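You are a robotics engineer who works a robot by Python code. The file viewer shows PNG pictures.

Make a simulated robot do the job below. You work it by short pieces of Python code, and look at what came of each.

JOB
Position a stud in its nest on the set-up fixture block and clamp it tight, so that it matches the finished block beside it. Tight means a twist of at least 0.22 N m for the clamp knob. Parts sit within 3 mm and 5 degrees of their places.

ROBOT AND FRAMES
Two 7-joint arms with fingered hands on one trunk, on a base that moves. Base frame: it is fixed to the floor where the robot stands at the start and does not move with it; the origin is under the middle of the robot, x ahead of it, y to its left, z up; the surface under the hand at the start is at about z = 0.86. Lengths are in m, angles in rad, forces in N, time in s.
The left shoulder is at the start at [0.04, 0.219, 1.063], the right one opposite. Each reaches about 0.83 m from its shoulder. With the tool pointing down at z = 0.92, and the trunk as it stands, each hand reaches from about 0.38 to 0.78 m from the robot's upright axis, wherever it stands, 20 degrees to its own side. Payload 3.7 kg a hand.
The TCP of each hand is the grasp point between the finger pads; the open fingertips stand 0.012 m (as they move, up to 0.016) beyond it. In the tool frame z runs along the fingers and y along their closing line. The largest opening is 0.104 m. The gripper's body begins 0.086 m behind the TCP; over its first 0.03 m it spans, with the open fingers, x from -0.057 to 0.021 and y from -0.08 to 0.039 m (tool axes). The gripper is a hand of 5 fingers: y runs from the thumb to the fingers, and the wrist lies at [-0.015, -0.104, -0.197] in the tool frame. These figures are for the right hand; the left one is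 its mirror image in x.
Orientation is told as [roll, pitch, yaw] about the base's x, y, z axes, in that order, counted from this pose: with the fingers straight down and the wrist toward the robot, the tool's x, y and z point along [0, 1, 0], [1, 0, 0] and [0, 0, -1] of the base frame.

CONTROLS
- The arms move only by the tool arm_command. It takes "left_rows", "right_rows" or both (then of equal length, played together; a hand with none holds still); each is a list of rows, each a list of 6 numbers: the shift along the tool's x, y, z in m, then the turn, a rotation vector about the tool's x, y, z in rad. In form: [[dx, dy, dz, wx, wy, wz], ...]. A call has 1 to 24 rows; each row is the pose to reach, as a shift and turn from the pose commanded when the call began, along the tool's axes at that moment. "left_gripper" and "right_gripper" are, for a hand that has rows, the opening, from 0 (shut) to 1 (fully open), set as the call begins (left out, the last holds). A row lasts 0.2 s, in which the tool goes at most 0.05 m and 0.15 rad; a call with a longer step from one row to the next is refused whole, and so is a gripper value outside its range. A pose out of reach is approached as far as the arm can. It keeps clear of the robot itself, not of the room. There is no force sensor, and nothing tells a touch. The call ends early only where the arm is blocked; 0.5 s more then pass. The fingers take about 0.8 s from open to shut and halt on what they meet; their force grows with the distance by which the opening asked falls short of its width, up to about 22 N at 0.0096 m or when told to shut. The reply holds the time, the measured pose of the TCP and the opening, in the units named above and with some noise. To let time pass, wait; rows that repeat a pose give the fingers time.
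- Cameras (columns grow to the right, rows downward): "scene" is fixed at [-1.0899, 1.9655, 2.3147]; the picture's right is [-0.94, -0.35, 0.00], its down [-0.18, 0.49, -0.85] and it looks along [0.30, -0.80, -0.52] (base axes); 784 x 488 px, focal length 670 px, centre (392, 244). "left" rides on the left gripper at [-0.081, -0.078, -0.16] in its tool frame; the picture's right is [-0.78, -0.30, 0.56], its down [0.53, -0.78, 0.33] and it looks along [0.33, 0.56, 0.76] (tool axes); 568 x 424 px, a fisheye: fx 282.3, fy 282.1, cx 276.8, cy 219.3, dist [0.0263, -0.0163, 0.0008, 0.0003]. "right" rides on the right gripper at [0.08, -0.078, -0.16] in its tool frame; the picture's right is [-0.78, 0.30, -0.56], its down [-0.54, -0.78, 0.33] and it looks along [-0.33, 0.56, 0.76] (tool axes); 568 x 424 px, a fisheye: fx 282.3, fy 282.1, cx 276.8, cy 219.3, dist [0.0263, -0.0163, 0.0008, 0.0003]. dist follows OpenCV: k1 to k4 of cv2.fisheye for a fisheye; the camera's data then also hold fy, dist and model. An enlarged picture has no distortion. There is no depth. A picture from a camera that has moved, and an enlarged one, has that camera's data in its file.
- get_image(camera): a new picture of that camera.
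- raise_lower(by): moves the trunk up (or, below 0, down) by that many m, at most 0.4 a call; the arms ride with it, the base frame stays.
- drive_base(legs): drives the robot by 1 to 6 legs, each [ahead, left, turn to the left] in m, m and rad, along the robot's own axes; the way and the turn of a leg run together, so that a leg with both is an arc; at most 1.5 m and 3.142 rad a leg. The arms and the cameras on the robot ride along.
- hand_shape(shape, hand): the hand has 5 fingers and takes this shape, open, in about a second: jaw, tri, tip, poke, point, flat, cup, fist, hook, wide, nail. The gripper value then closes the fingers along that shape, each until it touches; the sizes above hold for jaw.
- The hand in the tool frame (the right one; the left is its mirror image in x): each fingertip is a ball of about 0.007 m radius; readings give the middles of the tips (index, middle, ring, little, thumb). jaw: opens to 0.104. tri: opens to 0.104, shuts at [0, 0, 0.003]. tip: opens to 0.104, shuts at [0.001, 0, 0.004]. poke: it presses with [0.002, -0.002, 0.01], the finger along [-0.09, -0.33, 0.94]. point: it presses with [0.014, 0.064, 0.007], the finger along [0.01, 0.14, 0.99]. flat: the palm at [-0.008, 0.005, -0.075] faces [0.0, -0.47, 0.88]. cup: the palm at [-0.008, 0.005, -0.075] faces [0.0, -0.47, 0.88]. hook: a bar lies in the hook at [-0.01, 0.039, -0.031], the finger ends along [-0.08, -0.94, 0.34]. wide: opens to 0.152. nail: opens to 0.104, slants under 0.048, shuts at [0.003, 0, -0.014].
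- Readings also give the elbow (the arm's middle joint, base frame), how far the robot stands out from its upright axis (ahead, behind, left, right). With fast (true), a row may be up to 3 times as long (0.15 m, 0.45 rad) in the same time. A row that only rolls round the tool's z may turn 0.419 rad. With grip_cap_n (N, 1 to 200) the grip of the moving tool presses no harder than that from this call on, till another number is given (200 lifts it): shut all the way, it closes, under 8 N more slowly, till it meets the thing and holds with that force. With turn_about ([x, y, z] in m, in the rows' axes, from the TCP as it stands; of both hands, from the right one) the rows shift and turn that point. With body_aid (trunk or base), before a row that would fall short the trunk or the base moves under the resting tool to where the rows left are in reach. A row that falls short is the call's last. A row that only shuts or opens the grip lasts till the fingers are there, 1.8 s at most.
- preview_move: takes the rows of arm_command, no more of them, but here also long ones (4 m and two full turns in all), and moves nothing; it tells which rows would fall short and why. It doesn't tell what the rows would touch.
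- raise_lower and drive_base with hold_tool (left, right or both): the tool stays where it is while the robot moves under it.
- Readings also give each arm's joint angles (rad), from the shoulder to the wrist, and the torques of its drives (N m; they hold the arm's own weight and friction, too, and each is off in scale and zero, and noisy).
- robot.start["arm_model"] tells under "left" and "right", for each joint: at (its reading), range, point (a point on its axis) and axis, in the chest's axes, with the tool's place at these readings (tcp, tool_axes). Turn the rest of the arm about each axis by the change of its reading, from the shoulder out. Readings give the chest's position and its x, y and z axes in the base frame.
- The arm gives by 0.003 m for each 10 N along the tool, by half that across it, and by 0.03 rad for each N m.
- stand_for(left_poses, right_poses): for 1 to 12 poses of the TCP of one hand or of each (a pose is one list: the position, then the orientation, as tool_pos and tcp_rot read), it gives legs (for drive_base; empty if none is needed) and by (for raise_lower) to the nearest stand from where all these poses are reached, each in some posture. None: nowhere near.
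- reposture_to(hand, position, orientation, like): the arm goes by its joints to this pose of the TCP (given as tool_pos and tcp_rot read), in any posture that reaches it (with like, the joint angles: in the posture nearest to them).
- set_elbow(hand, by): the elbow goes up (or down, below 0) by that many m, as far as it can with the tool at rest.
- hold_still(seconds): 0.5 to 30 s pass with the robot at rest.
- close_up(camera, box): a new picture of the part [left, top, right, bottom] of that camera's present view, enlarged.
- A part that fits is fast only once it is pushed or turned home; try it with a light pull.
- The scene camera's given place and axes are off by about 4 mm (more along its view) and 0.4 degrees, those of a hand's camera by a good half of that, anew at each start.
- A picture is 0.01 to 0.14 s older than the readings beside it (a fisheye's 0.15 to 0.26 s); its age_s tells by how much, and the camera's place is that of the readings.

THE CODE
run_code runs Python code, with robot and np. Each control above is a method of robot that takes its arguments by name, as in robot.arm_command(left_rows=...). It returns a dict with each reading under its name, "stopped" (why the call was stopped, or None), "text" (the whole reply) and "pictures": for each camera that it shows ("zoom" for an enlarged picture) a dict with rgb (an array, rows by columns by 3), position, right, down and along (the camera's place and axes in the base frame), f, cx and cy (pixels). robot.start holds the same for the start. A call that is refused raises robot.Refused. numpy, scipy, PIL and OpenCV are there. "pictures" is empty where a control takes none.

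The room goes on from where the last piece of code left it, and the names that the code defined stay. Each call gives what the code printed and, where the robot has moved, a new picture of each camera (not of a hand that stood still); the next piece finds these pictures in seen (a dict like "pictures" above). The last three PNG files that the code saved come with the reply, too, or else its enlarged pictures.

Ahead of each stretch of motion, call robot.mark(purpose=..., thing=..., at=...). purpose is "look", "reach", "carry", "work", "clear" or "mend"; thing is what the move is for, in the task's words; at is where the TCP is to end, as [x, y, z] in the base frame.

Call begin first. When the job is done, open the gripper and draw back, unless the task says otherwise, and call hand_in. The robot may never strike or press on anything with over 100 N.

Request:
begin()

```text
The code runs in /workdir/runs/start0.
time: 0.0
left_tool_pos: [0.4364, 0.3519, 1.119]
left_tcp_rot: [-0.002, -0.001, 0.001]
left_opening: 0.1035
left_shape: jaw
left_fingertips: [[-0.0052, 0.0578, 0.0032], [0.0107, 0.0585, 0.0048], [0.0282, 0.06, 0.0003], [0.0434, 0.0572, -0.0199], [-0.0002, -0.0586, 0.0022]]
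left_joint angles: [1.559, 1.035, -0.588, 1.794, 1.321, -2.011, 0.541]
left_joint torques: [14.73, 0.64, 4.12, -0.63, -0.09, 0.77, -0.09]
left_elbow: [0.2134, 0.4864, 1.0773]
right_tool_pos: [0.4704, -0.0774, 1.1924]
right_tcp_rot: [-0.001, 0.002, 0.001]
right_opening: 0.1035
right_shape: jaw
right_fingertips: [[0.0062, 0.0581, 0.0035], [-0.0108, 0.0599, 0.0036], [-0.0283, 0.0593, 0.0007], [-0.0431, 0.0573, -0.0198], [0.0001, -0.0591, 0.0024]]
right_joint angles: [2.03, 0.361, -1.065, 1.482, 1.34, -1.984, 1.026]
right_joint torques: [14.35, -0.56, 6.67, 1.27, -0.61, 0.27, -0.1]
right_elbow: [0.3076, -0.3146, 1.2032]
trunk travel left (down, up): [-0.3, 0.171]
robot x, y, heading: [-0.0035, 0.0005, 0.0]
stands out: [0.546, 0.398, 0.565, 0.39]
chest position: [0.0014, 0.0015, 1.0619]
chest axes: [[1.0, 0.0, -0.0016], [0.0, 1.0, -0.0013], [0.0016, 0.0013, 1.0]]
at 0 s; pictures: scene, right, left
```

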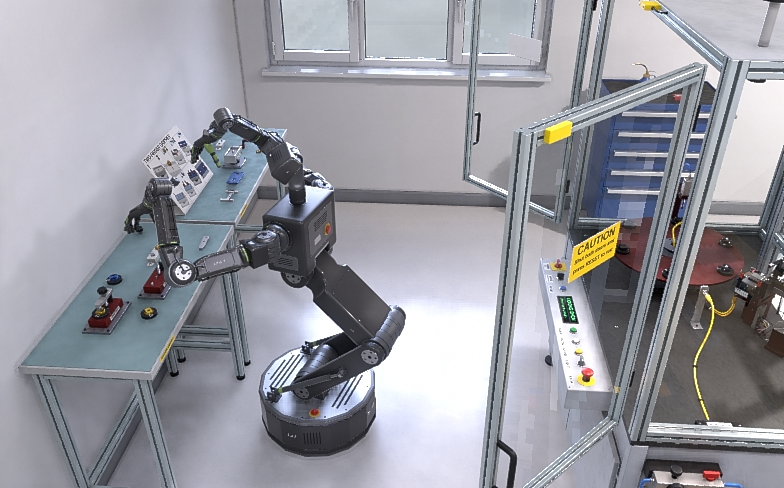

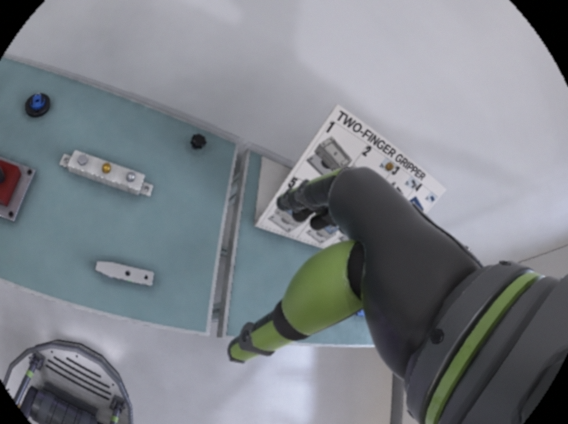

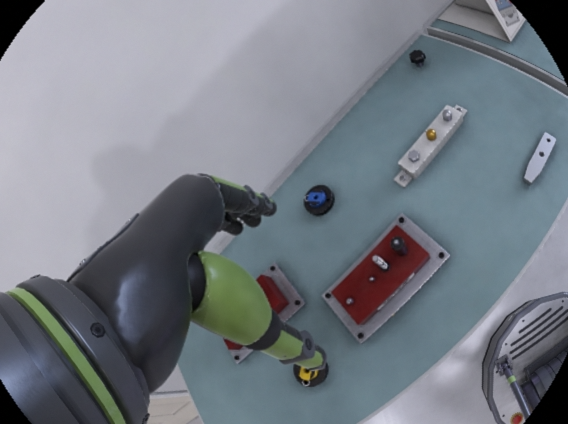

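```python
print(robot.start.keys())
print(robot.start['arm_model'])
from PIL import Image
import cv2
def save(p,name):
    Image.fromarray(p['rgb']).save(name)
r=robot.close_up(camera='scene',box=[60,230,220,350]); print(r['text']); z1=r['pictures']['zoom']; print({k:v for k,v in z1.items() if k!='rgb'}, z1['rgb'].shape)
r=robot.close_up(camera='left',box=[310,200,470,350]); z2=r['pictures']['zoom']
r=robot.close_up(camera='left',box=[380,40,568,200]); z3=r['pictures']['zoom']
```

```text
dict_keys(['stopped', 'text', 'time', 'left_tool_pos', 'left_tcp_rot', 'left_opening', 'left_shape', 'left_fingertips', 'left_joint angles', 'left_joint torques', 'left_elbow', 'right_tool_pos', 'right_tcp_rot', 'right_opening', 'right_shape', 'right_fingertips', 'right_joint angles', 'right_joint torques', 'right_elbow', 'trunk travel left (down, up)', 'robot x, y, heading', 'stands out', 'chest position', 'chest axes', 'pictures', 'arm_model'])
{'left': {'at': [1.55893, 1.03463, -0.58765, 1.79367, 1.32087, -2.01149, 0.54158], 'range': [[-1.15192, 2.96706], [-0.40143, 2.56563], [-2.56563, 2.56563], [0.03491, 2.51327], [-2.86234, 2.86234], [-2.00713, 2.00713], [-3.00197, 3.00197]], 'point': [[0.0383, 0.1492, 0.0008], [0.0383, 0.2178, 0.0009], [0.0869, 0.2996, 0.0005], [0.2101, 0.4848, 0.0162], [0.2559, 0.4565, 0.0954], [0.3276, 0.3635, 0.2562], [0.3609, 0.3635, 0.2123]], 'axis': [[0.0, -1.0, -0.0013], [0.0102, -0.0013, 0.9999], [-0.5108, -0.8597, 0.0041], [0.7098, -0.4244, -0.5623], [-0.3603, 0.4672, -0.8074], [-0.4109, -0.8565, -0.3123], [-0.6038, -0.001, 0.7971]], 'slides': [False, False, False, False, False, False, False], 'tcp': [0.4326, 0.3487, 0.0591], 'tool_axes': [[0.0, 1.0, 0.0012], [1.0, 0.0, 0.0025], [0.0025, 0.0012, -1.0]]}, 'right': {'at': [2.03034, 0.36216, -1.065, 1.48126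, 1.34076, -1.98374, 1.02625], 'range': [[-1.15192, 2.96706], [-0.40143, 2.56563], [-2.56563, 2.56563], [0.03491, 2.51327], [-2.86234, 2.86234], [-2.00713, 2.00713], [-3.00197, 3.00197]], 'point': [[0.0383, -0.152, 0.0005], [0.0383, -0.2205, 0.0004], [0.118, -0.2543, 0.0399], [0.3052, -0.3167, 0.1437], [0.3346, -0.2519, 0.2079], [0.3618, -0.0962, 0.3289], [0.3949, -0.0961, 0.285]], 'axis': [[0.0, -1.0, -0.0013], [0.445, 0.0012, -0.8955], [0.8375, -0.3548, 0.4157], [-0.543, -0.454, 0.7065], [0.1365, 0.7823, 0.6077], [0.6829, -0.5187, 0.5143], [0.6025, 0.0019, -0.7981]], 'slides': [False, False, False, False, False, False, False], 'tcp': [0.4664, -0.0807, 0.1317], 'tool_axes': [[-0.0005, 1.0, 0.002], [1.0, 0.0005, 0.0008], [0.0008, 0.002, -1.0]]}}
4.07 times; it has an f, cx and cy of its own
{'position': array([-1.0899,  1.9655,  2.3147]), 'right': array([-0.9366, -0.3505,  0.    ]), 'down': array([-0.182 ,  0.4865, -0.8545]), 'along': array([ 0.2995, -0.8003, -0.5194]), 'f': 2726.2, 'cx': 1416.8, 'cy': 56.9, 'age_s': 0.091} (488, 784, 3)
at 0 s; pictures: 002_zoom.png, 003_zoom.png, 004_zoom.png
```

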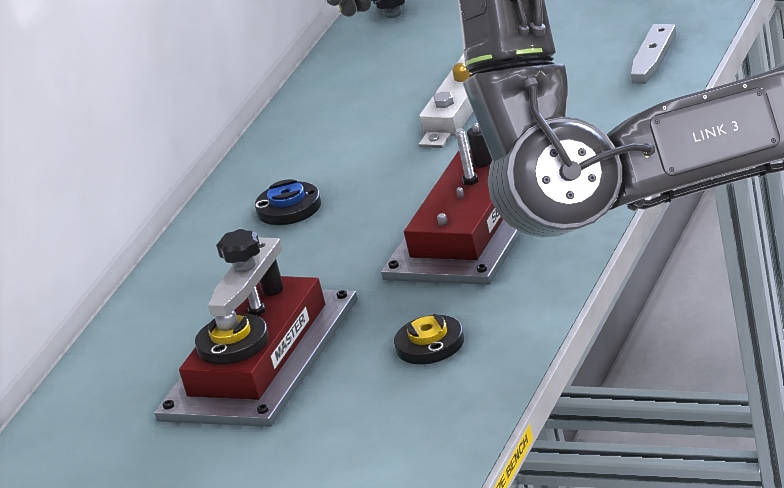

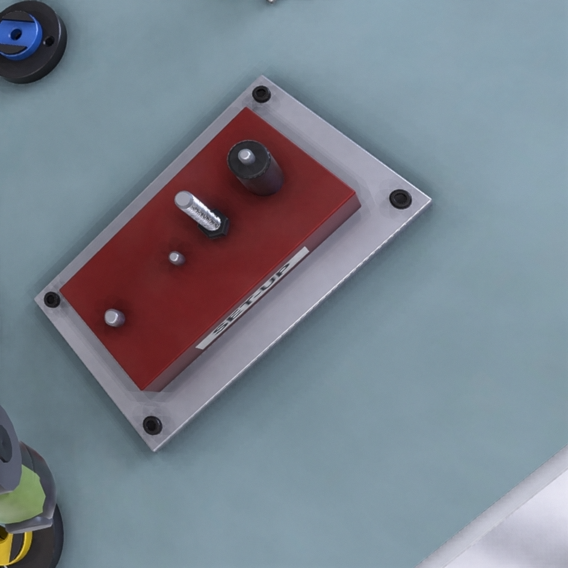

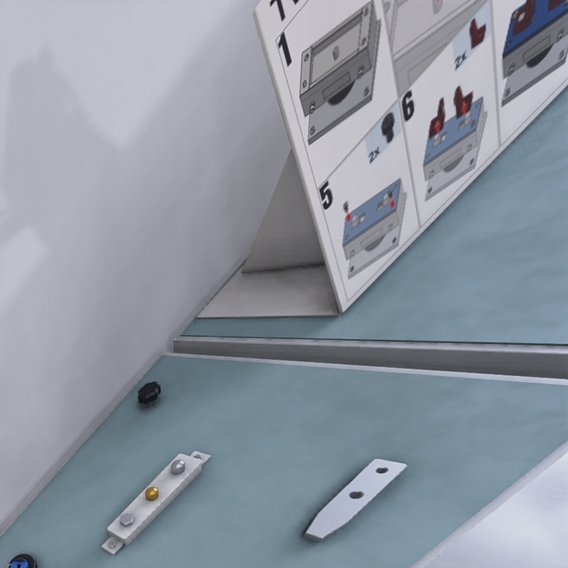

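```python
def cu(cam,box):
    r=robot.close_up(camera=cam,box=box); return r['pictures']['zoom']
zm=cu('scene',[78,275,138,340])
zm2=cu('scene',[90,280,120,325])
zs=cu('scene',[125,230,185,330])
```

```text
at 0 s; pictures: 005_zoom.png, 006_zoom.png, 007_zoom.png
```

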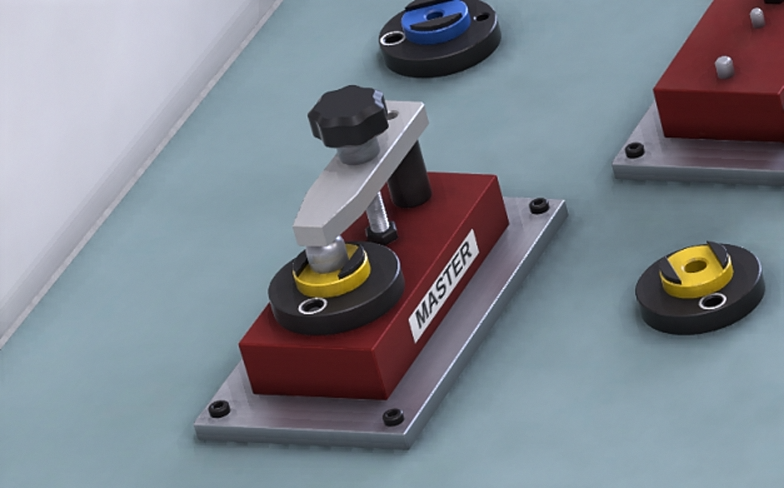

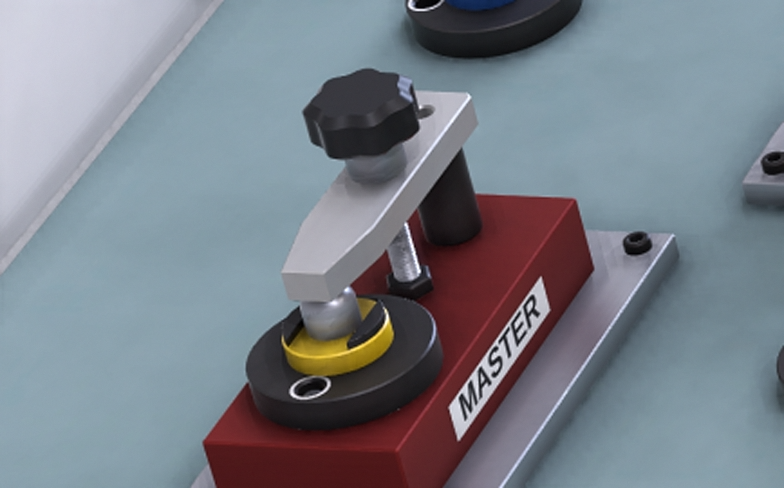

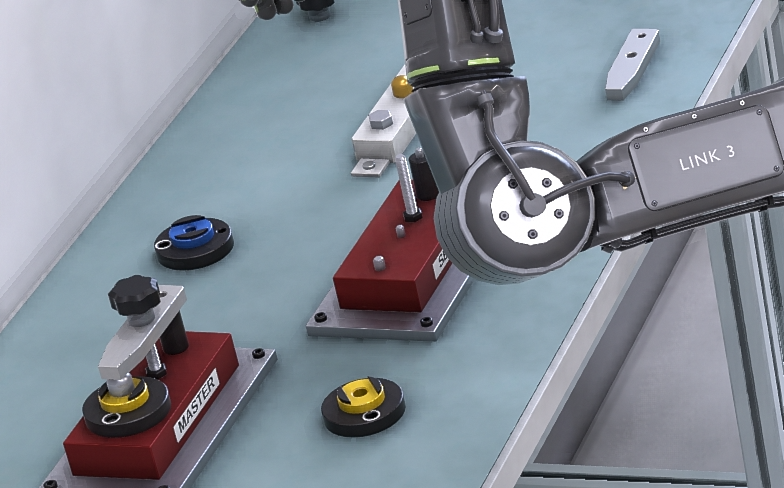

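```python
za=cu('left',[390,95,475,190])
zb=cu('right',[55,135,160,210])
zc=cu('left',[280,345,345,405])
```

```text
at 0 s; pictures: 008_zoom.png, 009_zoom.png, 010_zoom.png
```

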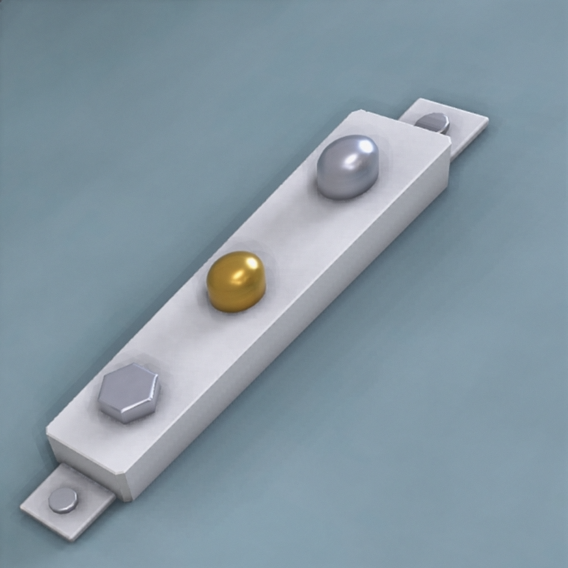

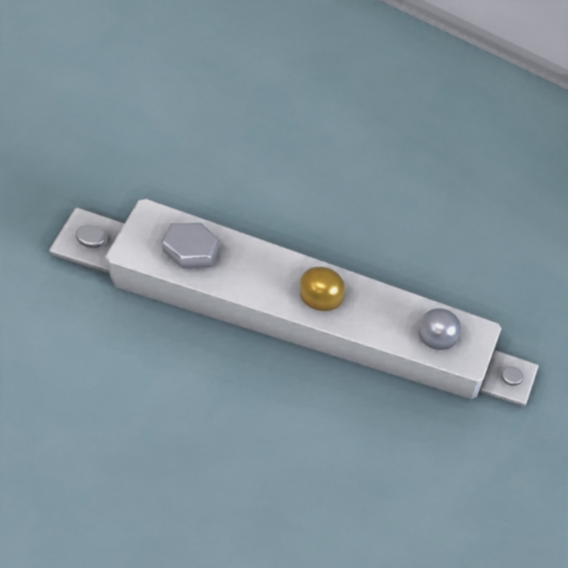

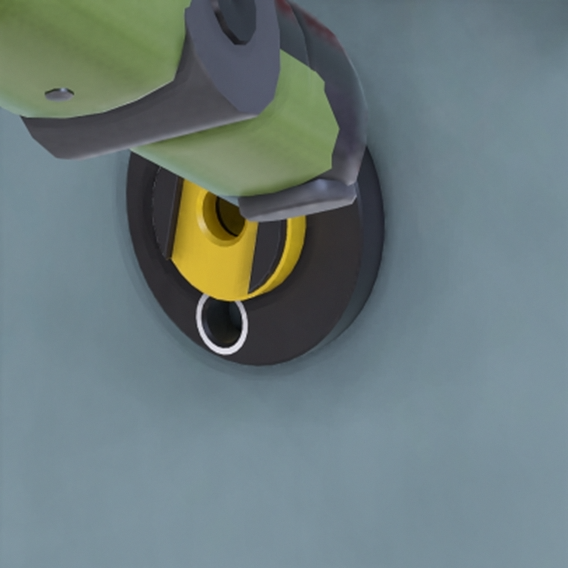

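```python
zd=cu('left',[400,40,436,76])
ze=cu('left',[510,125,568,190])
zf=cu('left',[295,178,345,225])
```

```text
at 0 s; pictures: 011_zoom.png, 012_zoom.png, 013_zoom.png
```

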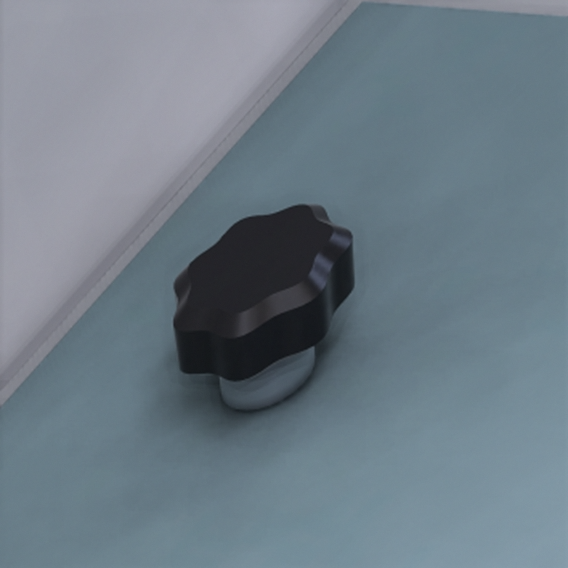

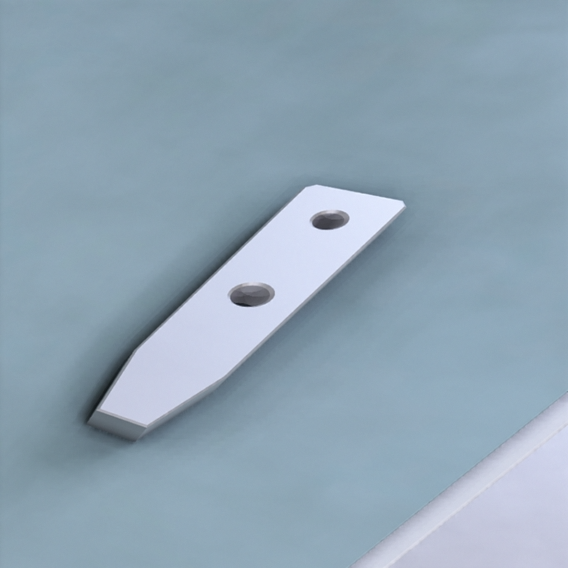

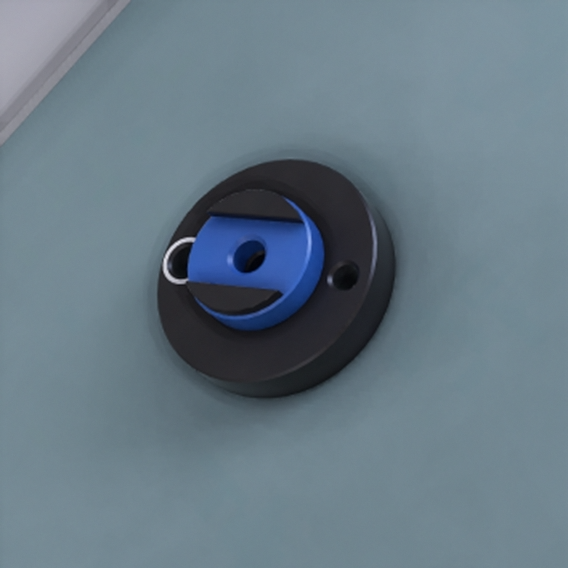

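```python
zg=cu('right',[180,125,216,160])
zh=cu('right',[88,240,162,305])
zi=cu('right',[0,80,70,230])
```

```text
at 0 s; pictures: 014_zoom.png, 015_zoom.png, 016_zoom.png
```

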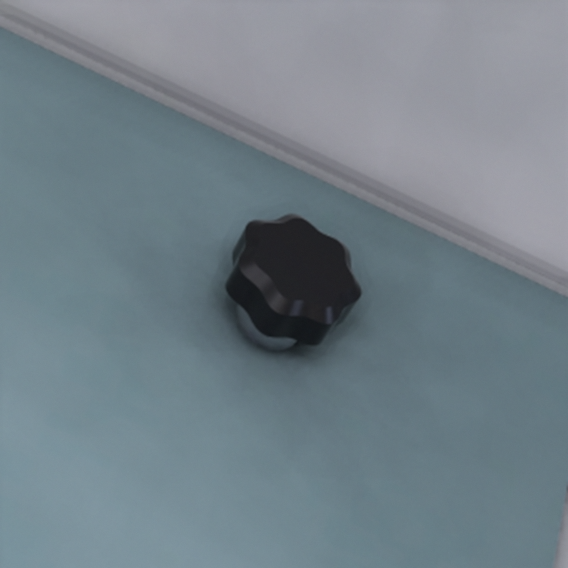

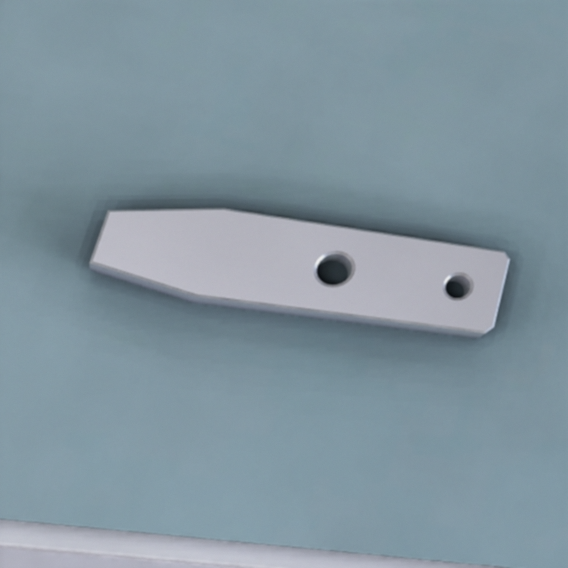

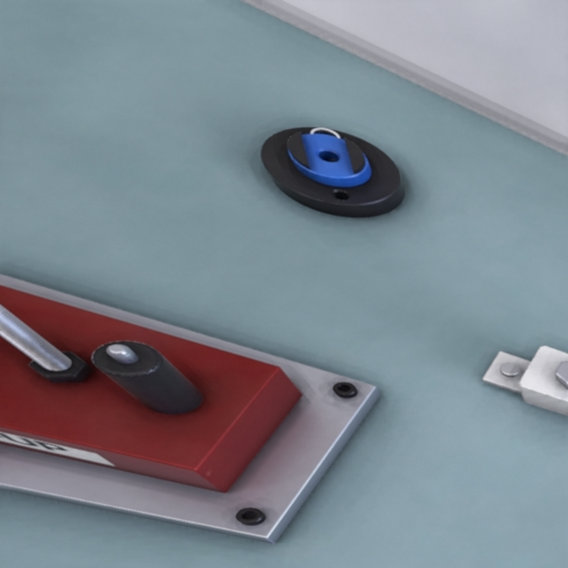

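```python
def ray(p,u,v):
    if p.get('model')=='fisheye' or ('dist' in p and p.get('dist') is not None and len(p['dist'])==4):
        K=np.array([[p['f'],0,p['cx']],[0,p.get('fy',p['f']),p['cy']],[0,0,1.]])
        xy=cv2.fisheye.undistortPoints(np.array([[[u,v]]],float),K,np.array(p['dist'],float))[0,0]
        x,y=xy
    else:
        x=(u-p['cx'])/p['f']; y=(v-p['cy'])/p.get('fy',p['f'])
    d=x*np.array(p['right'])+y*np.array(p['down'])+np.array(p['along'])
    return np.array(p['position'],float), d/np.linalg.norm(d)
def proj(p,X):
    X=np.asarray(X,float); d=X-np.array(p['position'])
    c=np.stack([d@np.array(p['right']),d@np.array(p['down']),d@np.array(p['along'])],-1)
    if 'dist' in p and p.get('dist') is not None and len(p['dist'])==4:
        K=np.array([[p['f'],0,p['cx']],[0,p.get('fy',p['f']),p['cy']],[0,0,1.]])
        return cv2.fisheye.projectPoints(c.reshape(-1,1,3),np.zeros(3),np.zeros(3),K,np.array(p['dist'],float))[0].reshape(X.shape[:-1]+(2,))
    return np.stack([p['cx']+p['f']*c[...,0]/c[...,2],p['cy']+p.get('fy',p['f'])*c[...,1]/c[...,2]],-1)
def tri(*obs):
    A=np.zeros((3,3));b=np.zeros(3);rs=[]
    for p,u,v in obs:
        o,d=ray(p,u,v); M=np.eye(3)-np.outer(d,d); A+=M;b+=M@o; rs.append((o,M))
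    X=np.linalg.solve(A,b)
    return X.round(4),[round(float(np.linalg.norm(M@(X-o))),4) for o,M in rs]
def onz(p,u,v,z):
    o,d=ray(p,u,v); return o+d*(z-o[2])/d[2]
for n in ['z2','za','zb','zc']:
    print({k:v for k,v in globals()[n].items() if k!='rgb'})
print({k:v for k,v in robot.start['pictures']['left'].items() if k!='rgb'})
print('strap hole big',tri((ze,252,294),(zh,335,268),(zs,632,54)))
print('strap hole big',tri((ze,252,294),(zh,335,268)))
print('strap hole small',tri((ze,330,220),(zh,459,286)))
print('strap tip a',tri((ze,98,411),(zh,108,211)),'b',tri((ze,146,427),(zh,91,262)))
print('strap end a',tri((ze,316,185),(zh,505,253)),'b',tri((ze,404,203),(zh,493,328)))
print('knob top',tri((zd,260,262),(zg,297,262)))
print('hex top',tri((za,129,388),(zb,190,240),(zs,380,116)),tri((za,129,388),(zb,190,240)))
print('silver',tri((za,349,165),(zb,440,327)))
print('gold',tri((za,236,280),(zb,322,287)))
print('blue hole',tri((zf,248,256),(zi,329,156),(zs,192,229)),tri((zf,248,256),(zi,329,156)))
print('heel pin',tri((z2,246,154),(zi,116,349)))
print('screw',tri((z2,261,93),(zi,345,388)), tri((z2,401,198),(zi,251,515)))
print('plate corner',tri((z2,263,75),(zi,380,386)), tri((z2,431,199),(zi,272,541)))
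print('block corner',tri((z2,246,107),(zi,279,366)), tri((z2,355,191),(zi,198,471)))
```

```text
{'position': array([0.3588, 0.2719, 1.278 ]), 'right': array([-0.297 , -0.7772, -0.5547]), 'down': array([-0.7773,  0.5342, -0.3322]), 'along': array([ 0.5545,  0.3326, -0.7629]), 'f': 741.9, 'cx': -87.9, 'cy': 91.8, 'age_s': 0.189}
{'position': array([0.3588, 0.2719, 1.278 ]), 'right': array([-0.297 , -0.7772, -0.5547]), 'down': array([-0.7773,  0.5342, -0.3322]), 'along': array([ 0.5545,  0.3326, -0.7629]), 'f': 1172.8, 'cx': -497.3, 'cy': 682.4, 'age_s': 0.189}
{'position': array([0.3923, 0.0036, 1.3522]), 'right': array([ 0.2995, -0.775 ,  0.5564]), 'down': array([-0.7761, -0.5371, -0.3303]), 'along': array([ 0.5548, -0.3329, -0.7625]), 'f': 965.4, 'cx': 989.8, 'cy': 488.9, 'age_s': 0.225}
{'position': array([0.3588, 0.2719, 1.278 ]), 'right': array([-0.297 , -0.7772, -0.5547]), 'down': array([-0.7773,  0.5342, -0.3322]), 'along': array([ 0.5545,  0.3326, -0.7629]), 'f': 1846.6, 'cx': 7.3, 'cy': -877.8, 'age_s': 0.189}
{'position': array([0.3588, 0.2719, 1.278 ]), 'right': array([-0.297 , -0.7772, -0.5547]), 'down': array([-0.7773,  0.5342, -0.3322]), 'along': array([ 0.5545,  0.3326, -0.7629]), 'f': 282.3, 'cx': 276.8, 'cy': 219.3, 'fy': 282.1, 'dist': array([ 0.0263, -0.0163,  0.0008,  0.0003]), 'model': 'fisheye', 'age_s': 0.189}
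strap hole big (array([0.4775, 0.0074, 0.8773]), [0.0042, 0.0027, 0.0031])
strap hole big (array([0.4798, 0.0063, 0.8683]), [0.002, 0.002])
strap hole small (array([ 0.49  , -0.0244,  0.8676]), [0.002, 0.002])
strap tip a (array([0.4686, 0.0607, 0.8672]), [0.0019, 0.0019]) b (array([0.456 , 0.0563, 0.867 ]), [0.0017, 0.0017])
strap end a (array([ 0.5029, -0.0303,  0.8699]), [0.0026, 0.0026]) b (array([ 0.4839, -0.0389,  0.8665]), [0.0022, 0.0022])
knob top (array([0.7825, 0.032 , 0.8896]), [0.0019, 0.0019])
hex top (array([0.594 , 0.1845, 0.8947]), [0.0033, 0.0022, 0.0016]) (array([0.5972, 0.1855, 0.8878]), [0.0018, 0.0018])
silver (array([0.6241, 0.0933, 0.8865]), [0.0019, 0.0019])
gold (array([0.611 , 0.1394, 0.8859]), [0.0017, 0.0017])
blue hole (array([0.6391, 0.3587, 0.8838]), [0.0028, 0.0021, 0.0012]) (array([0.6437, 0.3627, 0.8756]), [0.0012, 0.0012])
heel pin (array([0.4756, 0.2811, 0.9405]), [0.0014, 0.0014])
screw (array([0.5254, 0.2594, 0.8697]), [0.0016, 0.0016]) (array([0.4465, 0.2363, 0.8695]), [0.0017, 0.0017])
plate corner (array([0.5368, 0.2532, 0.8639]), [0.0023, 0.0023]) (array([0.4412, 0.2255, 0.8611]), [0.0008, 0.0008])
block corner (array([0.5121, 0.2699, 0.8965]), [0.0017, 0.0017]) (array([0.452 , 0.2519, 0.8947]), [0.0012, 0.0012])
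at 0 s; pictures: none, as the robot has not moved
```

```python
zj=cu('left',[338,262,392,316])
zk=cu('left',[362,228,416,282])
zl=cu('scene',[0,260,400,488])
```

```text
at 0 s; pictures: 017_zoom.png, 018_zoom.png, 019_zoom.png
```

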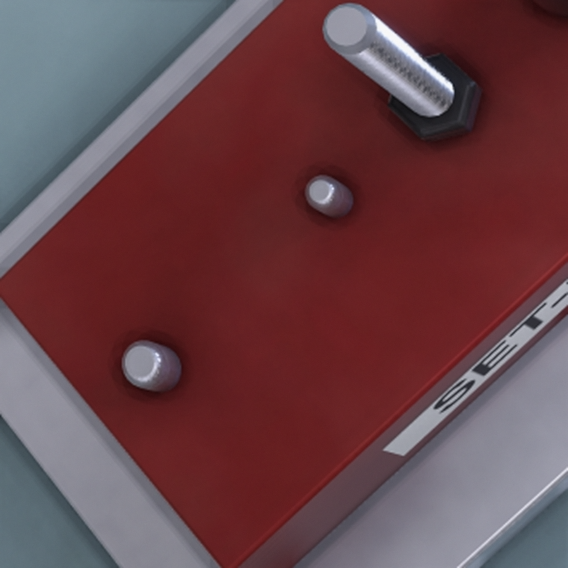

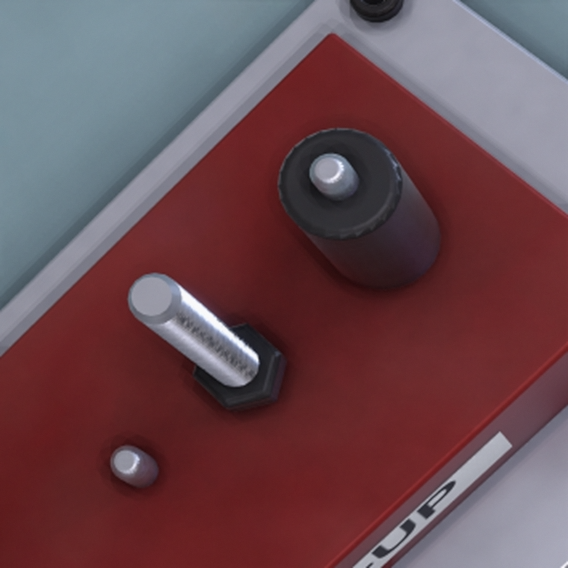

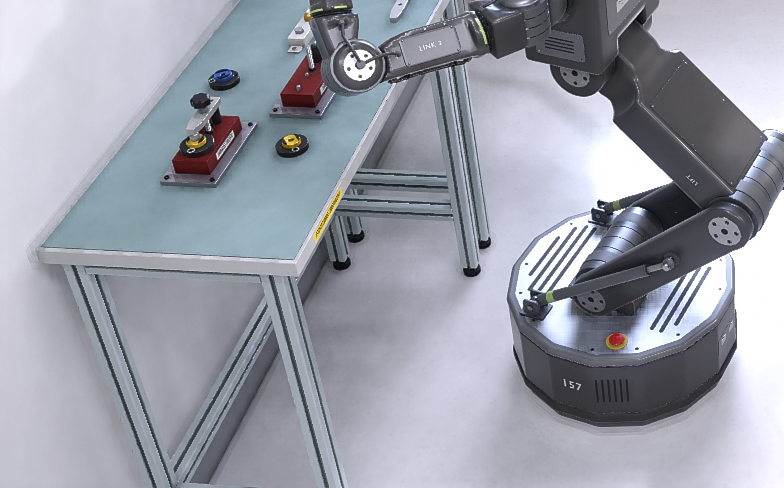

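```python
zs2=cu('scene',[135,255,175,300])
zs3=cu('scene',[130,298,168,326])
zs4=cu('scene',[190,230,220,255])
print('table corners',onz(zl,296,262,0.86),onz(zl,41,248,0.86),onz(zl,440,0,0.86))
print('legs',onz(zl,471,273,0),onz(zl,484,243,0),onz(zl,341,265,0))
print('base',onz(zl,514,355,0.03),onz(zl,738,352,0.03),onz(zl,620,424,0.03))
L0=robot.start['pictures']['left'];R0=robot.start['pictures']['right'];S0=robot.start['pictures']['scene']
print(onz(R0,100,310,0.86),onz(R0,207,332,0.86),onz(R0,236,143,0.86),onz(R0,10,59,0.86))
```

```text
table corners [0.18985023 0.72890663 0.86      ] [0.6034312  0.84776909 0.86      ] [ 0.42672161 -0.06574613  0.86      ]
legs [ 0.50211191 -0.12458523  0.        ] [ 0.53076612 -0.23562361  0.        ] [ 0.83089227 -0.03333904  0.        ]
base [0.23981725 0.10840539 0.03      ] [-0.24707319 -0.08389255  0.03      ] [-0.08236332  0.20615069  0.03      ]
[0.40524381 0.01849138 0.86      ] [ 0.45876849 -0.16367536  0.86      ] [ 0.8669372  -0.04076195  0.86      ] [0.69447761 0.54150863 0.86      ]
at 0 s; pictures: 020_zoom.png, 021_zoom.png, 022_zoom.png
```

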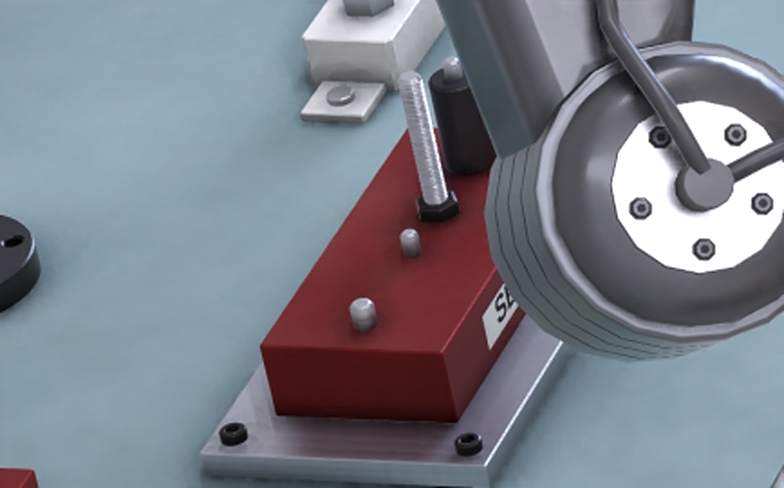

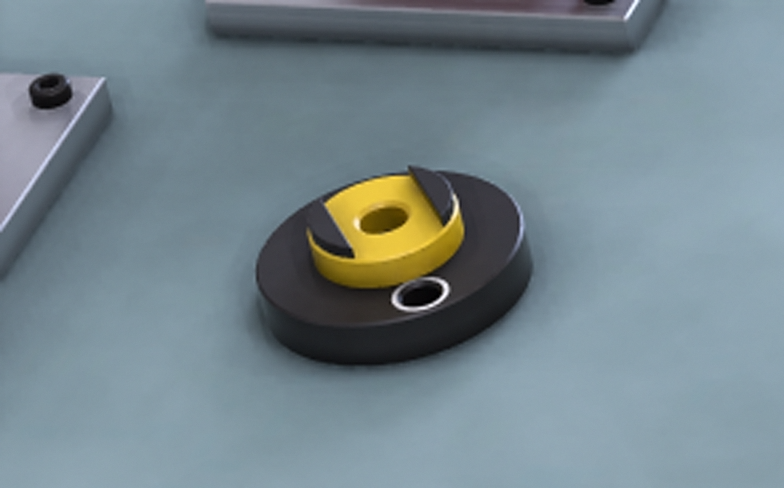

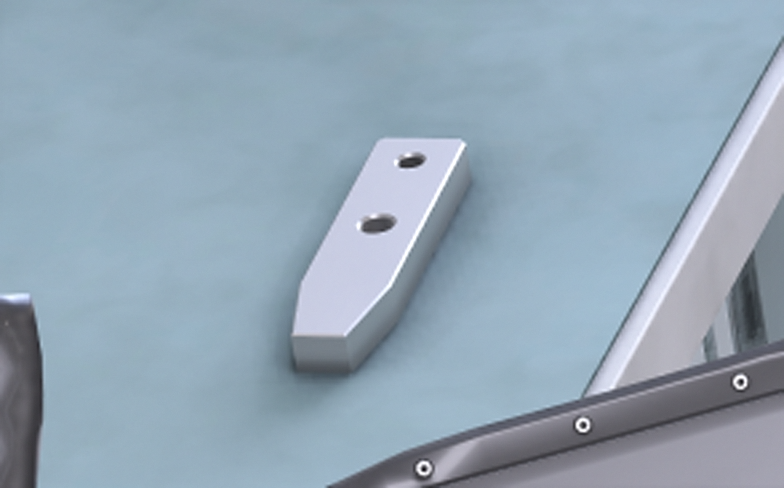

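```python
from scipy.optimize import least_squares
from scipy.spatial.transform import Rotation as Rot
for n in 'z2 z3 za zc zd ze zf zj zk'.split(): globals()[n]['cam']='left'; globals()[n]['pose']='L0'
for n in 'zb zg zh zi'.split(): globals()[n]['cam']='right'; globals()[n]['pose']='R0'
for n in 'z1 zm zm2 zs zl zs2 zs3 zs4'.split(): globals()[n]['cam']='scene'; globals()[n]['pose']='S0'
L0['cam']='left';L0['pose']='L0';R0['cam']='right';R0['pose']='R0';S0['cam']='scene';S0['pose']='S0'
OBS={
'strapB':[(ze,252,294),(zh,335,268),(zs4,377,223)],
'strapS':[(ze,330,220),(zh,459,286),(zs4,410,159)],
'tipA':[(ze,98,411),(zh,108,211),(zs4,293,335)],
'tipB':[(ze,146,427),(zh,91,262),(zs4,347,336)],
'heel':[(zk,328,172),(zi,116,349),(zs2,452,62)],
'rod':[(zk,152,297),(zj,347,27),(zs2,410,77)],
'dS':[(zj,320,191),(zk,125,461),(zs2,409,234)],
'dB':[(zj,141,361),(zs2,361,305)],
'cFL':[(z2,60,291),(zs2,262,346)],
'cNL':[(z2,142,390),(zs2,443,352)],
'cFR':[(zk,331,33),(zi,279,366)],
'cNR':[(z2,355,191),(zi,198,471)],
'sFL':[(z2,51,299),(zs2,232,429)],
'sNL':[(z2,152,425),(zs2,468,439)],
'sFR':[(z2,261,93),(zi,345,388)],
'sNR':[(z2,401,198),(zi,251,515)],
'yRing':[(zc,222,322),(zs3,420,293)],
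'yHole':[(zc,226,213),(zs3,383,217)],
'hex':[(za,129,388),(zb,190,240),(zs,380,116)],
'rackS':[(za,63,498),(zb,91,235),(zs2,340,94),(zi,510,368)],
'bHole':[(zf,248,256),(zi,329,156),(zm,435,14)],
'knob':[(zd,260,262),(zg,297,262)],
'silver':[(za,349,165),(zb,440,327)],
'gold':[(za,236,280),(zb,322,287)],
}
def axes(p):
    M=np.array([p['right'],p['down'],p['along']],float).T
    U,_,Vt=np.linalg.svd(M); return U@Vt
CAL={'left':np.zeros(6),'right':np.zeros(6),'scene':np.zeros(6)}; POSE={}
def corr(p,cal=None,pose=None):
    cal=CAL[p['cam']] if cal is None else cal
    pose=POSE.get(p.get('pose'),np.zeros(6)) if pose is None else pose
    M=axes(p); q=dict(p)
    q['position']=np.array(p['position'])+M@cal[:3]+pose[:3]
    M2=Rot.from_rotvec(pose[3:]).as_matrix()@M@Rot.from_rotvec(cal[3:]).as_matrix()
    q['right'],q['down'],q['along']=M2.T
    return q
def bundle(OBS,extra=None,verbose=True):
    names=list(OBS); cams=['left','right','scene']
    poses=sorted({p['pose'] for o in OBS.values() for p,_,_ in o if p['cam']!='scene'})
    X0=np.array([tri(*[(corr(p),u,v) for p,u,v in OBS[n]])[0] for n in names])
    x0=np.r_[np.concatenate([CAL[c] for c in cams]),np.zeros(6*len(poses)),X0.ravel()]
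    loc={n:[(p,axes(p).T@ray(p,u,v)[1]) for p,u,v in OBS[n]] for n in names}
    pics={}
    for o in OBS.values():
        for p,_,_ in o: pics[id(p)]=p
    def un(x):
        cal={c:x[6*i:6*i+6] for i,c in enumerate(cams)}
        ps={k:x[18+6*i:24+6*i] for i,k in enumerate(poses)}
        X=dict(zip(names,x[18+6*len(poses):].reshape(-1,3)))
        return cal,ps,X
    def res(x,det=False):
        cal,ps,X=un(x); r=[]; D={}
        cq={}
        for k,p in pics.items():
            q=corr(p,cal[p['cam']],ps.get(p['pose'],np.zeros(6))); cq[k]=(q['position'],np.array([q['right'],q['down'],q['along']]))
        for n in names:
            for p,d in loc[n]:
                o,M=cq[id(p)]; c=M@(X[n]-o); dist=np.linalg.norm(c)
                e=(c/dist-d)*dist
                r.extend(e/(0.0004 if p['cam']=='scene' else max(0.00012,0.0009*dist)))
                D.setdefault(n,[]).append(round(float(np.linalg.norm(e))*1000,2))
        for c in cams:
            s=(0.004,0.007) if c=='scene' else (0.002,0.004)
            r.extend(cal[c][:3]/s[0]); r.extend(cal[c][3:]/s[1])
        for k in poses:
            r.extend(ps[k][:3]/0.0003); r.extend(ps[k][3:]/0.001)
        if extra: r.extend(extra(X))
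        return D if det else np.array(r)
    s=least_squares(res,x0,x_scale=0.001,loss='soft_l1',f_scale=2.0)
    cal,ps,X=un(s.x); CAL.update(cal); POSE.update(ps); D=res(s.x,True)
    cov=np.linalg.inv(s.jac.T@s.jac); sd=np.sqrt(np.diag(cov))[18+6*len(poses):].reshape(-1,3)
    if verbose:
        for c in cams: print(c,cal[c].round(4))
        for i,n in enumerate(names): print(n,X[n].round(4),(sd[i]*1000).round(1),D[n])
    return X
def ex(X):
    r=[]
    for g in (['cFL','cNL','cFR','cNR'],['sFL','sNL','sFR','sNR'],['strapB','strapS','tipA','tipB']):
        z=np.array([X[k][2] for k in g]); r.extend((z-z.mean())/0.0003)
    return r
P=bundle(OBS,ex)
```

```text
left [-0.0003 -0.0012  0.0002 -0.0002 -0.0005 -0.0019]
right [-0.0007  0.0008 -0.0004 -0.0018 -0.0009  0.0009]
scene [ 0.0003  0.0003 -0.0001 -0.0025 -0.0007 -0.0001]
strapB [0.4795 0.0069 0.8704] [2.  2.  2.2] [0.17, 0.1, 0.13]
strapS [ 0.4896 -0.0234  0.8705] [2.  2.1 2.2] [0.29, 0.13, 0.4]
tipA [0.4681 0.0613 0.8703] [2.  1.9 2.2] [0.21, 0.2, 0.07]
tipB [0.4554 0.0568 0.8703] [1.9 1.9 2.2] [0.39, 0.15, 0.34]
heel [0.4754 0.2814 0.941 ] [1.9 1.8 1.9] [0.09, 0.17, 0.24]
rod [0.4666 0.3118 0.9552] [1.8 1.8 1.9] [0.05, 0.03, 0.15]
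dS [0.46   0.3354 0.9066] [1.9 1.8 1.9] [0.1, 0.12, 0.3]
dB [0.4482 0.3766 0.9066] [1.9 1.9 1.9] [0.14, 0.18]
cFL [0.4734 0.3985 0.8979] [2.  1.9 1.9] [0.07, 0.1]
cNL [0.4135 0.3805 0.8981] [1.9 1.9 1.9] [0.07, 0.14]
cFR [0.5118 0.2695 0.898 ] [2.  1.8 1.9] [0.14, 0.28]
cNR [0.4516 0.2513 0.8979] [1.9 1.8 1.9] [0.24, 0.5]
sFL [0.4795 0.414  0.8722] [2.  1.9 1.9] [0.14, 0.13]
sNL [0.4009 0.3909 0.8723] [2.  1.9 1.9] [0.1, 0.14]
sFR [0.5245 0.2589 0.8722] [2.  1.9 1.9] [0.12, 0.18]
sNR [0.446  0.2358 0.8722] [1.9 1.9 1.9] [0.14, 0.22]
yRing [0.3658 0.5014 0.8712] [2.1 2.  1.9] [0.12, 0.11]
yHole [0.3837 0.4887 0.8783] [2.1 2.  1.9] [0.31, 0.3]
hex [0.5968 0.1856 0.8885] [2.  1.9 2.1] [0.39, 0.34, 0.2]
rackS [0.587  0.22   0.8647] [2.1 1.9 2.1] [0.39, 0.41, 0.19, 0.33]
bHole [0.6421 0.3615 0.8784] [2.1 2.  2.1] [0.16, 0.3, 0.08]
knob [0.7816 0.0325 0.8904] [2.7 2.2 2.7] [0.16, 0.15]
silver [0.6232 0.0936 0.8882] [2.2 2.  2.3] [0.11, 0.12]
gold [0.6101 0.1396 0.8877] [2.1 1.9 2.3] [0.04, 0.05]
at 0 s; pictures: none, as the robot has not moved
```

```python
def Z(p,u,v,z): return onz(corr(p),u,v,z)
def circ(p,pts,z):
    Q=np.array([Z(p,u,v,z)[:2] for u,v in pts])
    A=np.c_[2*Q,np.ones(len(Q))]; s=np.linalg.lstsq(A,(Q**2).sum(1),rcond=None)[0]
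    c=s[:2]; r=np.sqrt(s[2]+c@c); return c.round(4),round(r,4),(np.linalg.norm(Q-c,axis=1)-r).round(4)
print('yellow disc',circ(zs3,[(256,275),(275,313),(330,328),(420,318),(500,272),(525,222),(495,180),(455,171),(290,216)],0.871))
print('yellow disc L',circ(zc,[(127,200),(150,285),(200,343),(255,365),(320,335),(357,260),(360,200)],0.871))
print('blue disc',circ(zf,[(157,295),(180,350),(245,384),(320,350),(374,260),(355,185),(290,160),(200,200)],0.871))
print('heel post top',[circ(zk,[(279,185),(295,147),(340,128),(385,145),(402,185),(385,222),(338,238),(295,220)],z) for z in (0.932,0.934,0.936)])
print('rod',circ(zk,[(129,298),(152,274),(181,298),(152,324)],0.954))
print('dB',circ(zj,[(122,362),(142,340),(164,362),(142,384)],0.9055))
print('dS',circ(zj,[(305,192),(320,175),(338,192),(320,209)],0.9055))
print('knob',circ(zg,[(250,224),(292,215),(345,248),(360,292),(330,322),(278,312),(235,272)],0.888))
print('silver',circ(zb,[(419,327),(440,308),(461,327),(440,347)],0.887))
print('rack top', [Z(za,u,v,0.882).round(4) for u,v in [(47,432),(124,474),(450,137),(360,110)]])
print(tri((corr(za),47,432),(corr(zb),146,200),(corr(zs2),303,40)),tri((corr(za),124,474),(corr(zb),107,259),(corr(zs2),390,42)))
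print('strap',[Z(zh,u,v,0.8704).round(4) for u,v in [(108,211),(91,262),(228,209),(195,296),(505,253),(486,332)]])
print('strap holes',circ(zh,[(315,268),(335,250),(355,268),(335,286)],0.8704),circ(zh,[(443,286),(459,271),(474,286),(459,301)],0.8704))
print('strap bottom',[Z(zs4,296,372,z).round(4) for z in (0.858,0.859,0.860)])
print('heel post',tri((corr(zk),340,183),(corr(zi),127,358)))
def draw(p,items,name,scale=1):
    q=corr(p); im=np.ascontiguousarray(p['rgb']).copy()
    if scale!=1: im=cv2.resize(im,None,fx=scale,fy=scale,interpolation=cv2.INTER_CUBIC)
    for it in items:
        pts=(proj(q,np.array(it,float).reshape(-1,3))+0.5)*scale-0.5
        if len(pts)==1: cv2.drawMarker(im,tuple(int(round(a)) for a in pts[0]),(0,255,0),cv2.MARKER_CROSS,8,1)
        else: cv2.polylines(im,[np.round(pts*16).astype(np.int32)],False,(0,255,0),1,cv2.LINE_AA,4)
    if name: Image.fromarray(im).save(name)
    return im
def C(c,r,z=None,R=np.eye(3)):
    a=np.linspace(0,2*np.pi,49); c=np.array([c[0],c[1],c[2] if z is None else z])
    return c+(np.c_[r*np.cos(a),r*np.sin(a),0*a])@R.T
k=P['knob']
draw(zd,[C(k,0.016,0.888),C(k,0.016,0.876),C(k,0.01,0.8585),C(k,0.012,0.8904)],'o1.png')
s=P['silver']
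draw(za,[C(s,0.008,0.882),C(s,0.008,0.887),[[s[0],s[1],0.895]]],'o2.png')
y=P['yHole']
draw(zs3,[C(y,0.03,0.871),C(y,0.03,0.8585),C(y,0.017,0.871),C(y,0.017,0.879),C(y,0.004,0.8783)],'o3.png')
```

```text
yellow disc (array([0.3826, 0.4901]), np.float64(0.0288), array([-0.0005,  0.0007,  0.0002,  0.0001, -0.0006, -0.0002,  0.0007,
        0.0001, -0.0004]))
yellow disc L (array([0.3838, 0.4888]), np.float64(0.0279), array([-0.    , -0.0001, -0.0001,  0.0005, -0.0003, -0.0003,  0.0003]))
blue disc (array([0.6419, 0.3614]), np.float64(0.028), array([ 0.0003, -0.0007,  0.0008, -0.0005, -0.0001,  0.0004, -0.0001,
       -0.0001]))
heel post top [(array([0.4761, 0.281 ]), np.float64(0.0089), array([ 0.0001,  0.    ,  0.    , -0.0001, -0.    ,  0.0001, -0.0001,
       -0.0001])), (array([0.4755, 0.281 ]), np.float64(0.0089), array([ 0.0001,  0.    ,  0.    , -0.0001, -0.    ,  0.0001, -0.0001,
       -0.0001])), (array([0.4748, 0.2809]), np.float64(0.0088), array([ 0.0001,  0.    ,  0.    , -0.0001, -0.    ,  0.0001, -0.0001,
       -0.0001]))]
rod (array([0.4666, 0.3118]), np.float64(0.0038), array([-0.,  0., -0.,  0.]))
dB (array([0.4483, 0.3767]), np.float64(0.0037), array([ 0., -0.,  0., -0.]))
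dS (array([0.4602, 0.3355]), np.float64(0.0028), array([-0.0001,  0.0001, -0.0001,  0.0001]))
knob (array([0.7818, 0.0315]), np.float64(0.0167), array([-0.0006, -0.0001,  0.0002,  0.0004, -0.0003, -0.0006,  0.001 ]))
silver (array([0.6238, 0.0937]), np.float64(0.0095), array([-0.0008,  0.0007, -0.0008,  0.0007]))
rack top [array([0.6039, 0.2124, 0.882 ]), array([0.5732, 0.2025, 0.882 ]), array([0.6146, 0.0676, 0.882 ]), array([0.6433, 0.0762, 0.882 ])]
(array([0.6065, 0.2117, 0.8784]), [0.0004, 0.0004, 0.0001]) (array([0.5747, 0.2027, 0.8798]), [0.0006, 0.0005, 0.0003])
strap [array([0.4681, 0.0611, 0.8704]), array([0.4554, 0.0566, 0.8704]), array([0.4812, 0.0382, 0.8704]), array([0.4583, 0.0317, 0.8704]), array([ 0.5034, -0.0294,  0.8704]), array([ 0.4815, -0.0367,  0.8704])]
strap holes (array([0.4795, 0.007 ]), np.float64(0.0049), array([-0.0001,  0.0001, -0.0001,  0.0001])) (array([ 0.4894, -0.0234]), np.float64(0.0042), array([-0.0001,  0.0001, -0.0001,  0.0001]))
strap bottom [array([0.4702, 0.0601, 0.858 ]), array([0.4691, 0.0614, 0.859 ]), array([0.468 , 0.0627, 0.86  ])]
heel post (array([0.4754, 0.281 , 0.9345]), [0.0001, 0.0001])
at 0 s; pictures: o1.png, o2.png, o3.png
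```

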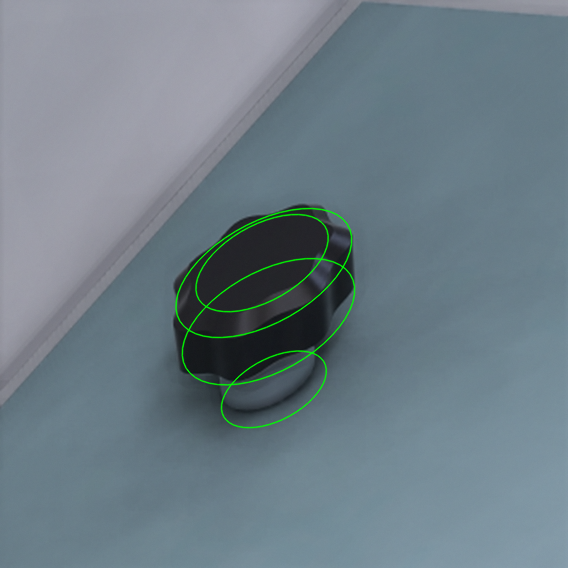

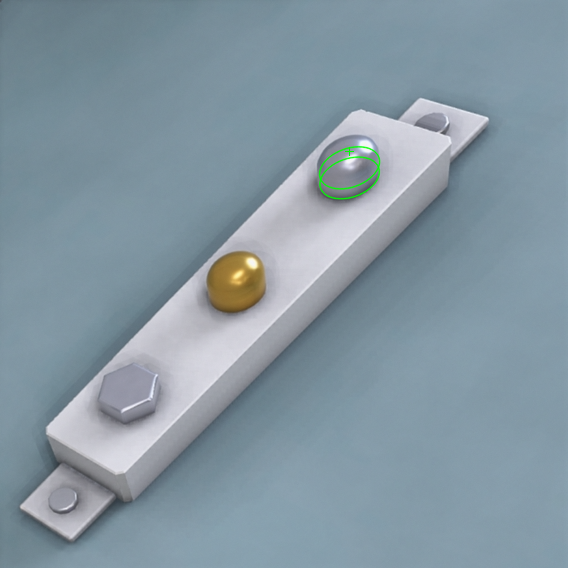

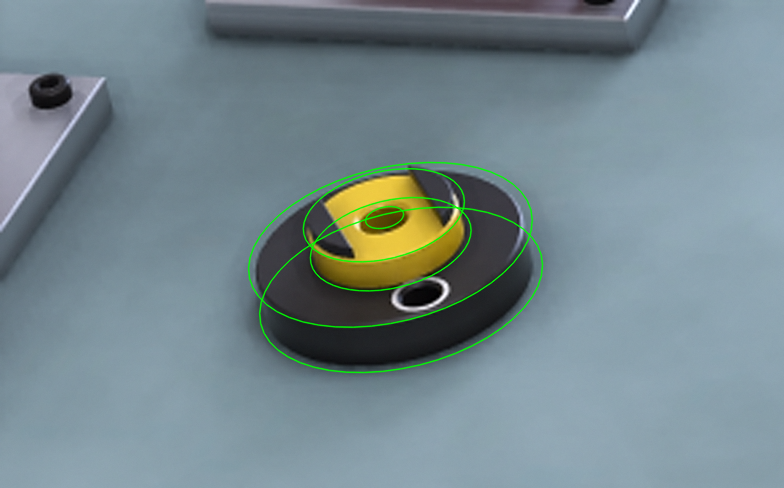

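```python
AM=robot.start['arm_model']
R0m=np.array([[0,1,0],[1,0,0],[0,0,-1.]]).T
def rpy2R(rpy): return Rot.from_euler('xyz',rpy).as_matrix()@R0m
def R2rpy(R): return Rot.from_matrix(R@R0m.T).as_euler('xyz')
def rod(a,t):
    K=np.array([[0,-a[2],a[1]],[a[2],0,-a[0]],[-a[1],a[0],0]]); return np.eye(3)+np.sin(t)*K+(1-np.cos(t))*K@K
MOD={h:dict(at=np.array(m['at']),ax=np.array(m['axis'])/np.linalg.norm(m['axis'],axis=1)[:,None],pt=np.array(m['point']),tcp=np.array(m['tcp']),R=np.array(m['tool_axes']).T,rg=np.array(m['range'])) for h,m in AM.items()}
def fk(h,q):
    m=MOD[h]; R=np.eye(3); t=np.zeros(3); pts=[];axs=[]
    for i in range(7):
        pts.append(R@m['pt'][i]+t); axs.append(R@m['ax'][i])
        Ri=rod(m['ax'][i],q[i]-m['at'][i]); t=t+R@(m['pt'][i]-Ri@m['pt'][i]); R=R@Ri
    return R@m['tcp']+t,R@m['R'],np.array(pts),np.array(axs)
def jac(h,q):
    p,R,pts,axs=fk(h,q); return np.r_[np.cross(axs,p-pts).T,axs.T],p,R,pts
def ik(h,p,R,q0,it=60,mg=0.02):
    q=np.array(q0,float); rg=MOD[h]['rg']; lo=rg[:,0]+mg; hi=rg[:,1]-mg; q=np.clip(q,lo,hi)
    for _ in range(it):
        J,pp,RR,_=jac(h,q); e=np.r_[p-pp,Rot.from_matrix(R@RR.T).as_rotvec()]
        if np.linalg.norm(e[:3])<3e-4 and np.linalg.norm(e[3:])<2e-3: return q,True
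        W=np.diag([1,1,1,.3,.3,.3]); J=W@J; e=W@e
        free=np.ones(7,bool)
        for _2 in range(3):
            Jf=J*free; dq=Jf.T@np.linalg.solve(Jf@Jf.T+1e-4*np.eye(6),e)
            bad=((q<=lo+1e-6)&(dq<0))|((q>=hi-1e-6)&(dq>0))
            if not bad.any(): break
            free&=~bad
        s=np.abs(dq).max()
        if s>0.3: dq*=0.3/s
        q=np.clip(q+dq,lo,hi)
    return q,False
CH=np.array([0.0014,0.0015,1.0619])
def yawrange(h,p,base=(0,0,0),dz=0):
    Rb=Rot.from_euler('z',base[2]).as_matrix(); pc=Rb.T@(np.array(p)-CH-np.array([base[0],base[1],dz]))
    out=None
    for y0 in (0,0.5,-0.5,1,-1):
        q0,ok=ik(h,pc,rpy2R([0,0,y0]),MOD[h]['at'],150)
        if ok: break
    if not ok: return None
    lim=[]
    for s in (-1,1):
        q=q0;y=y0
        while abs(y)<3.3:
            q2,ok=ik(h,pc,rpy2R([0,0,y+s*0.1]),q)
            if not ok or fk(h,q2)[2][3][2]+CH[2]+dz<0.95: break
            q=q2;y+=s*0.1
        lim.append(round(np.degrees(y+base[2])))
    return lim
T={'nest':[0.3837,0.4888,0.868],'nestP':[0.454,0.356,0.908],'stud':[0.623,0.094,0.888],'strap':[0.4795,0.007,0.868],'rod':[0.4666,0.3118,0.97],'knob':[0.7816,0.0325,0.883]}
for base,dz in [((0,0,0),0),((0,0,0),0.1),((0.08,0.15,0),0.0),((0.08,0.15,0.28),0.0),((0.08,0.15,0.28),0.1)]:
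    print(base,dz)
    for h in ('left','right'):
        print('  ',h,{k:yawrange(h,p,base,dz) for k,p in T.items()})
```

```text
(0, 0, 0) 0
   left {'nest': [-172, 155], 'nestP': [-189, 143], 'stud': [-92, 86], 'strap': [-189, 126], 'rod': [-183, 149], 'knob': None}
   right {'nest': None, 'nestP': None, 'stud': [-29, 74], 'strap': [-126, 189], 'rod': None, 'knob': None}
(0, 0, 0) 0.1
   left {'nest': [-178, 149], 'nestP': [-189, 132], 'stud': [-92, 86], 'strap': [-189, 120], 'rod': [-189, 138], 'knob': None}
   right {'nest': None, 'nestP': None, 'stud': [-23, 74], 'strap': [-120, 189], 'rod': None, 'knob': None}
(0.08, 0.15, 0) 0.0
   left {'nest': [-189, -17], 'nestP': [-189, 0], 'stud': [-126, 74], 'strap': [-172, 46], 'rod': [-189, 126], 'knob': None}
   right {'nest': None, 'nestP': [-6, 149], 'stud': [-120, 143], 'strap': [-115, 189], 'rod': [-34, 160], 'knob': [-52, 52]}
(0.08, 0.15, 0.28) 0.0
   left {'nest': [-173, 125], 'nestP': [-173, 136], 'stud': [-87, 22], 'strap': [-121, -7], 'rod': [-173, 142], 'knob': None}
   right {'nest': [28, 148], 'nestP': [-64, 205], 'stud': [-121, 205], 'strap': [45, 205], 'rod': [-93, 205], 'knob': [-87, 85]}
(0.08, 0.15, 0.28) 0.1
   left {'nest': [-173, 108], 'nestP': [-173, 96], 'stud': [-87, 22], 'strap': [-116, -1], 'rod': [-173, 136], 'knob': None}
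   right {'nest': [28, 142], 'nestP': [-64, 205], 'stud': [-104, 205], 'strap': [28, 205], 'rod': [-87, 205], 'knob': [-81, 79]}
at 0 s; pictures: none, as the robot has not moved
```

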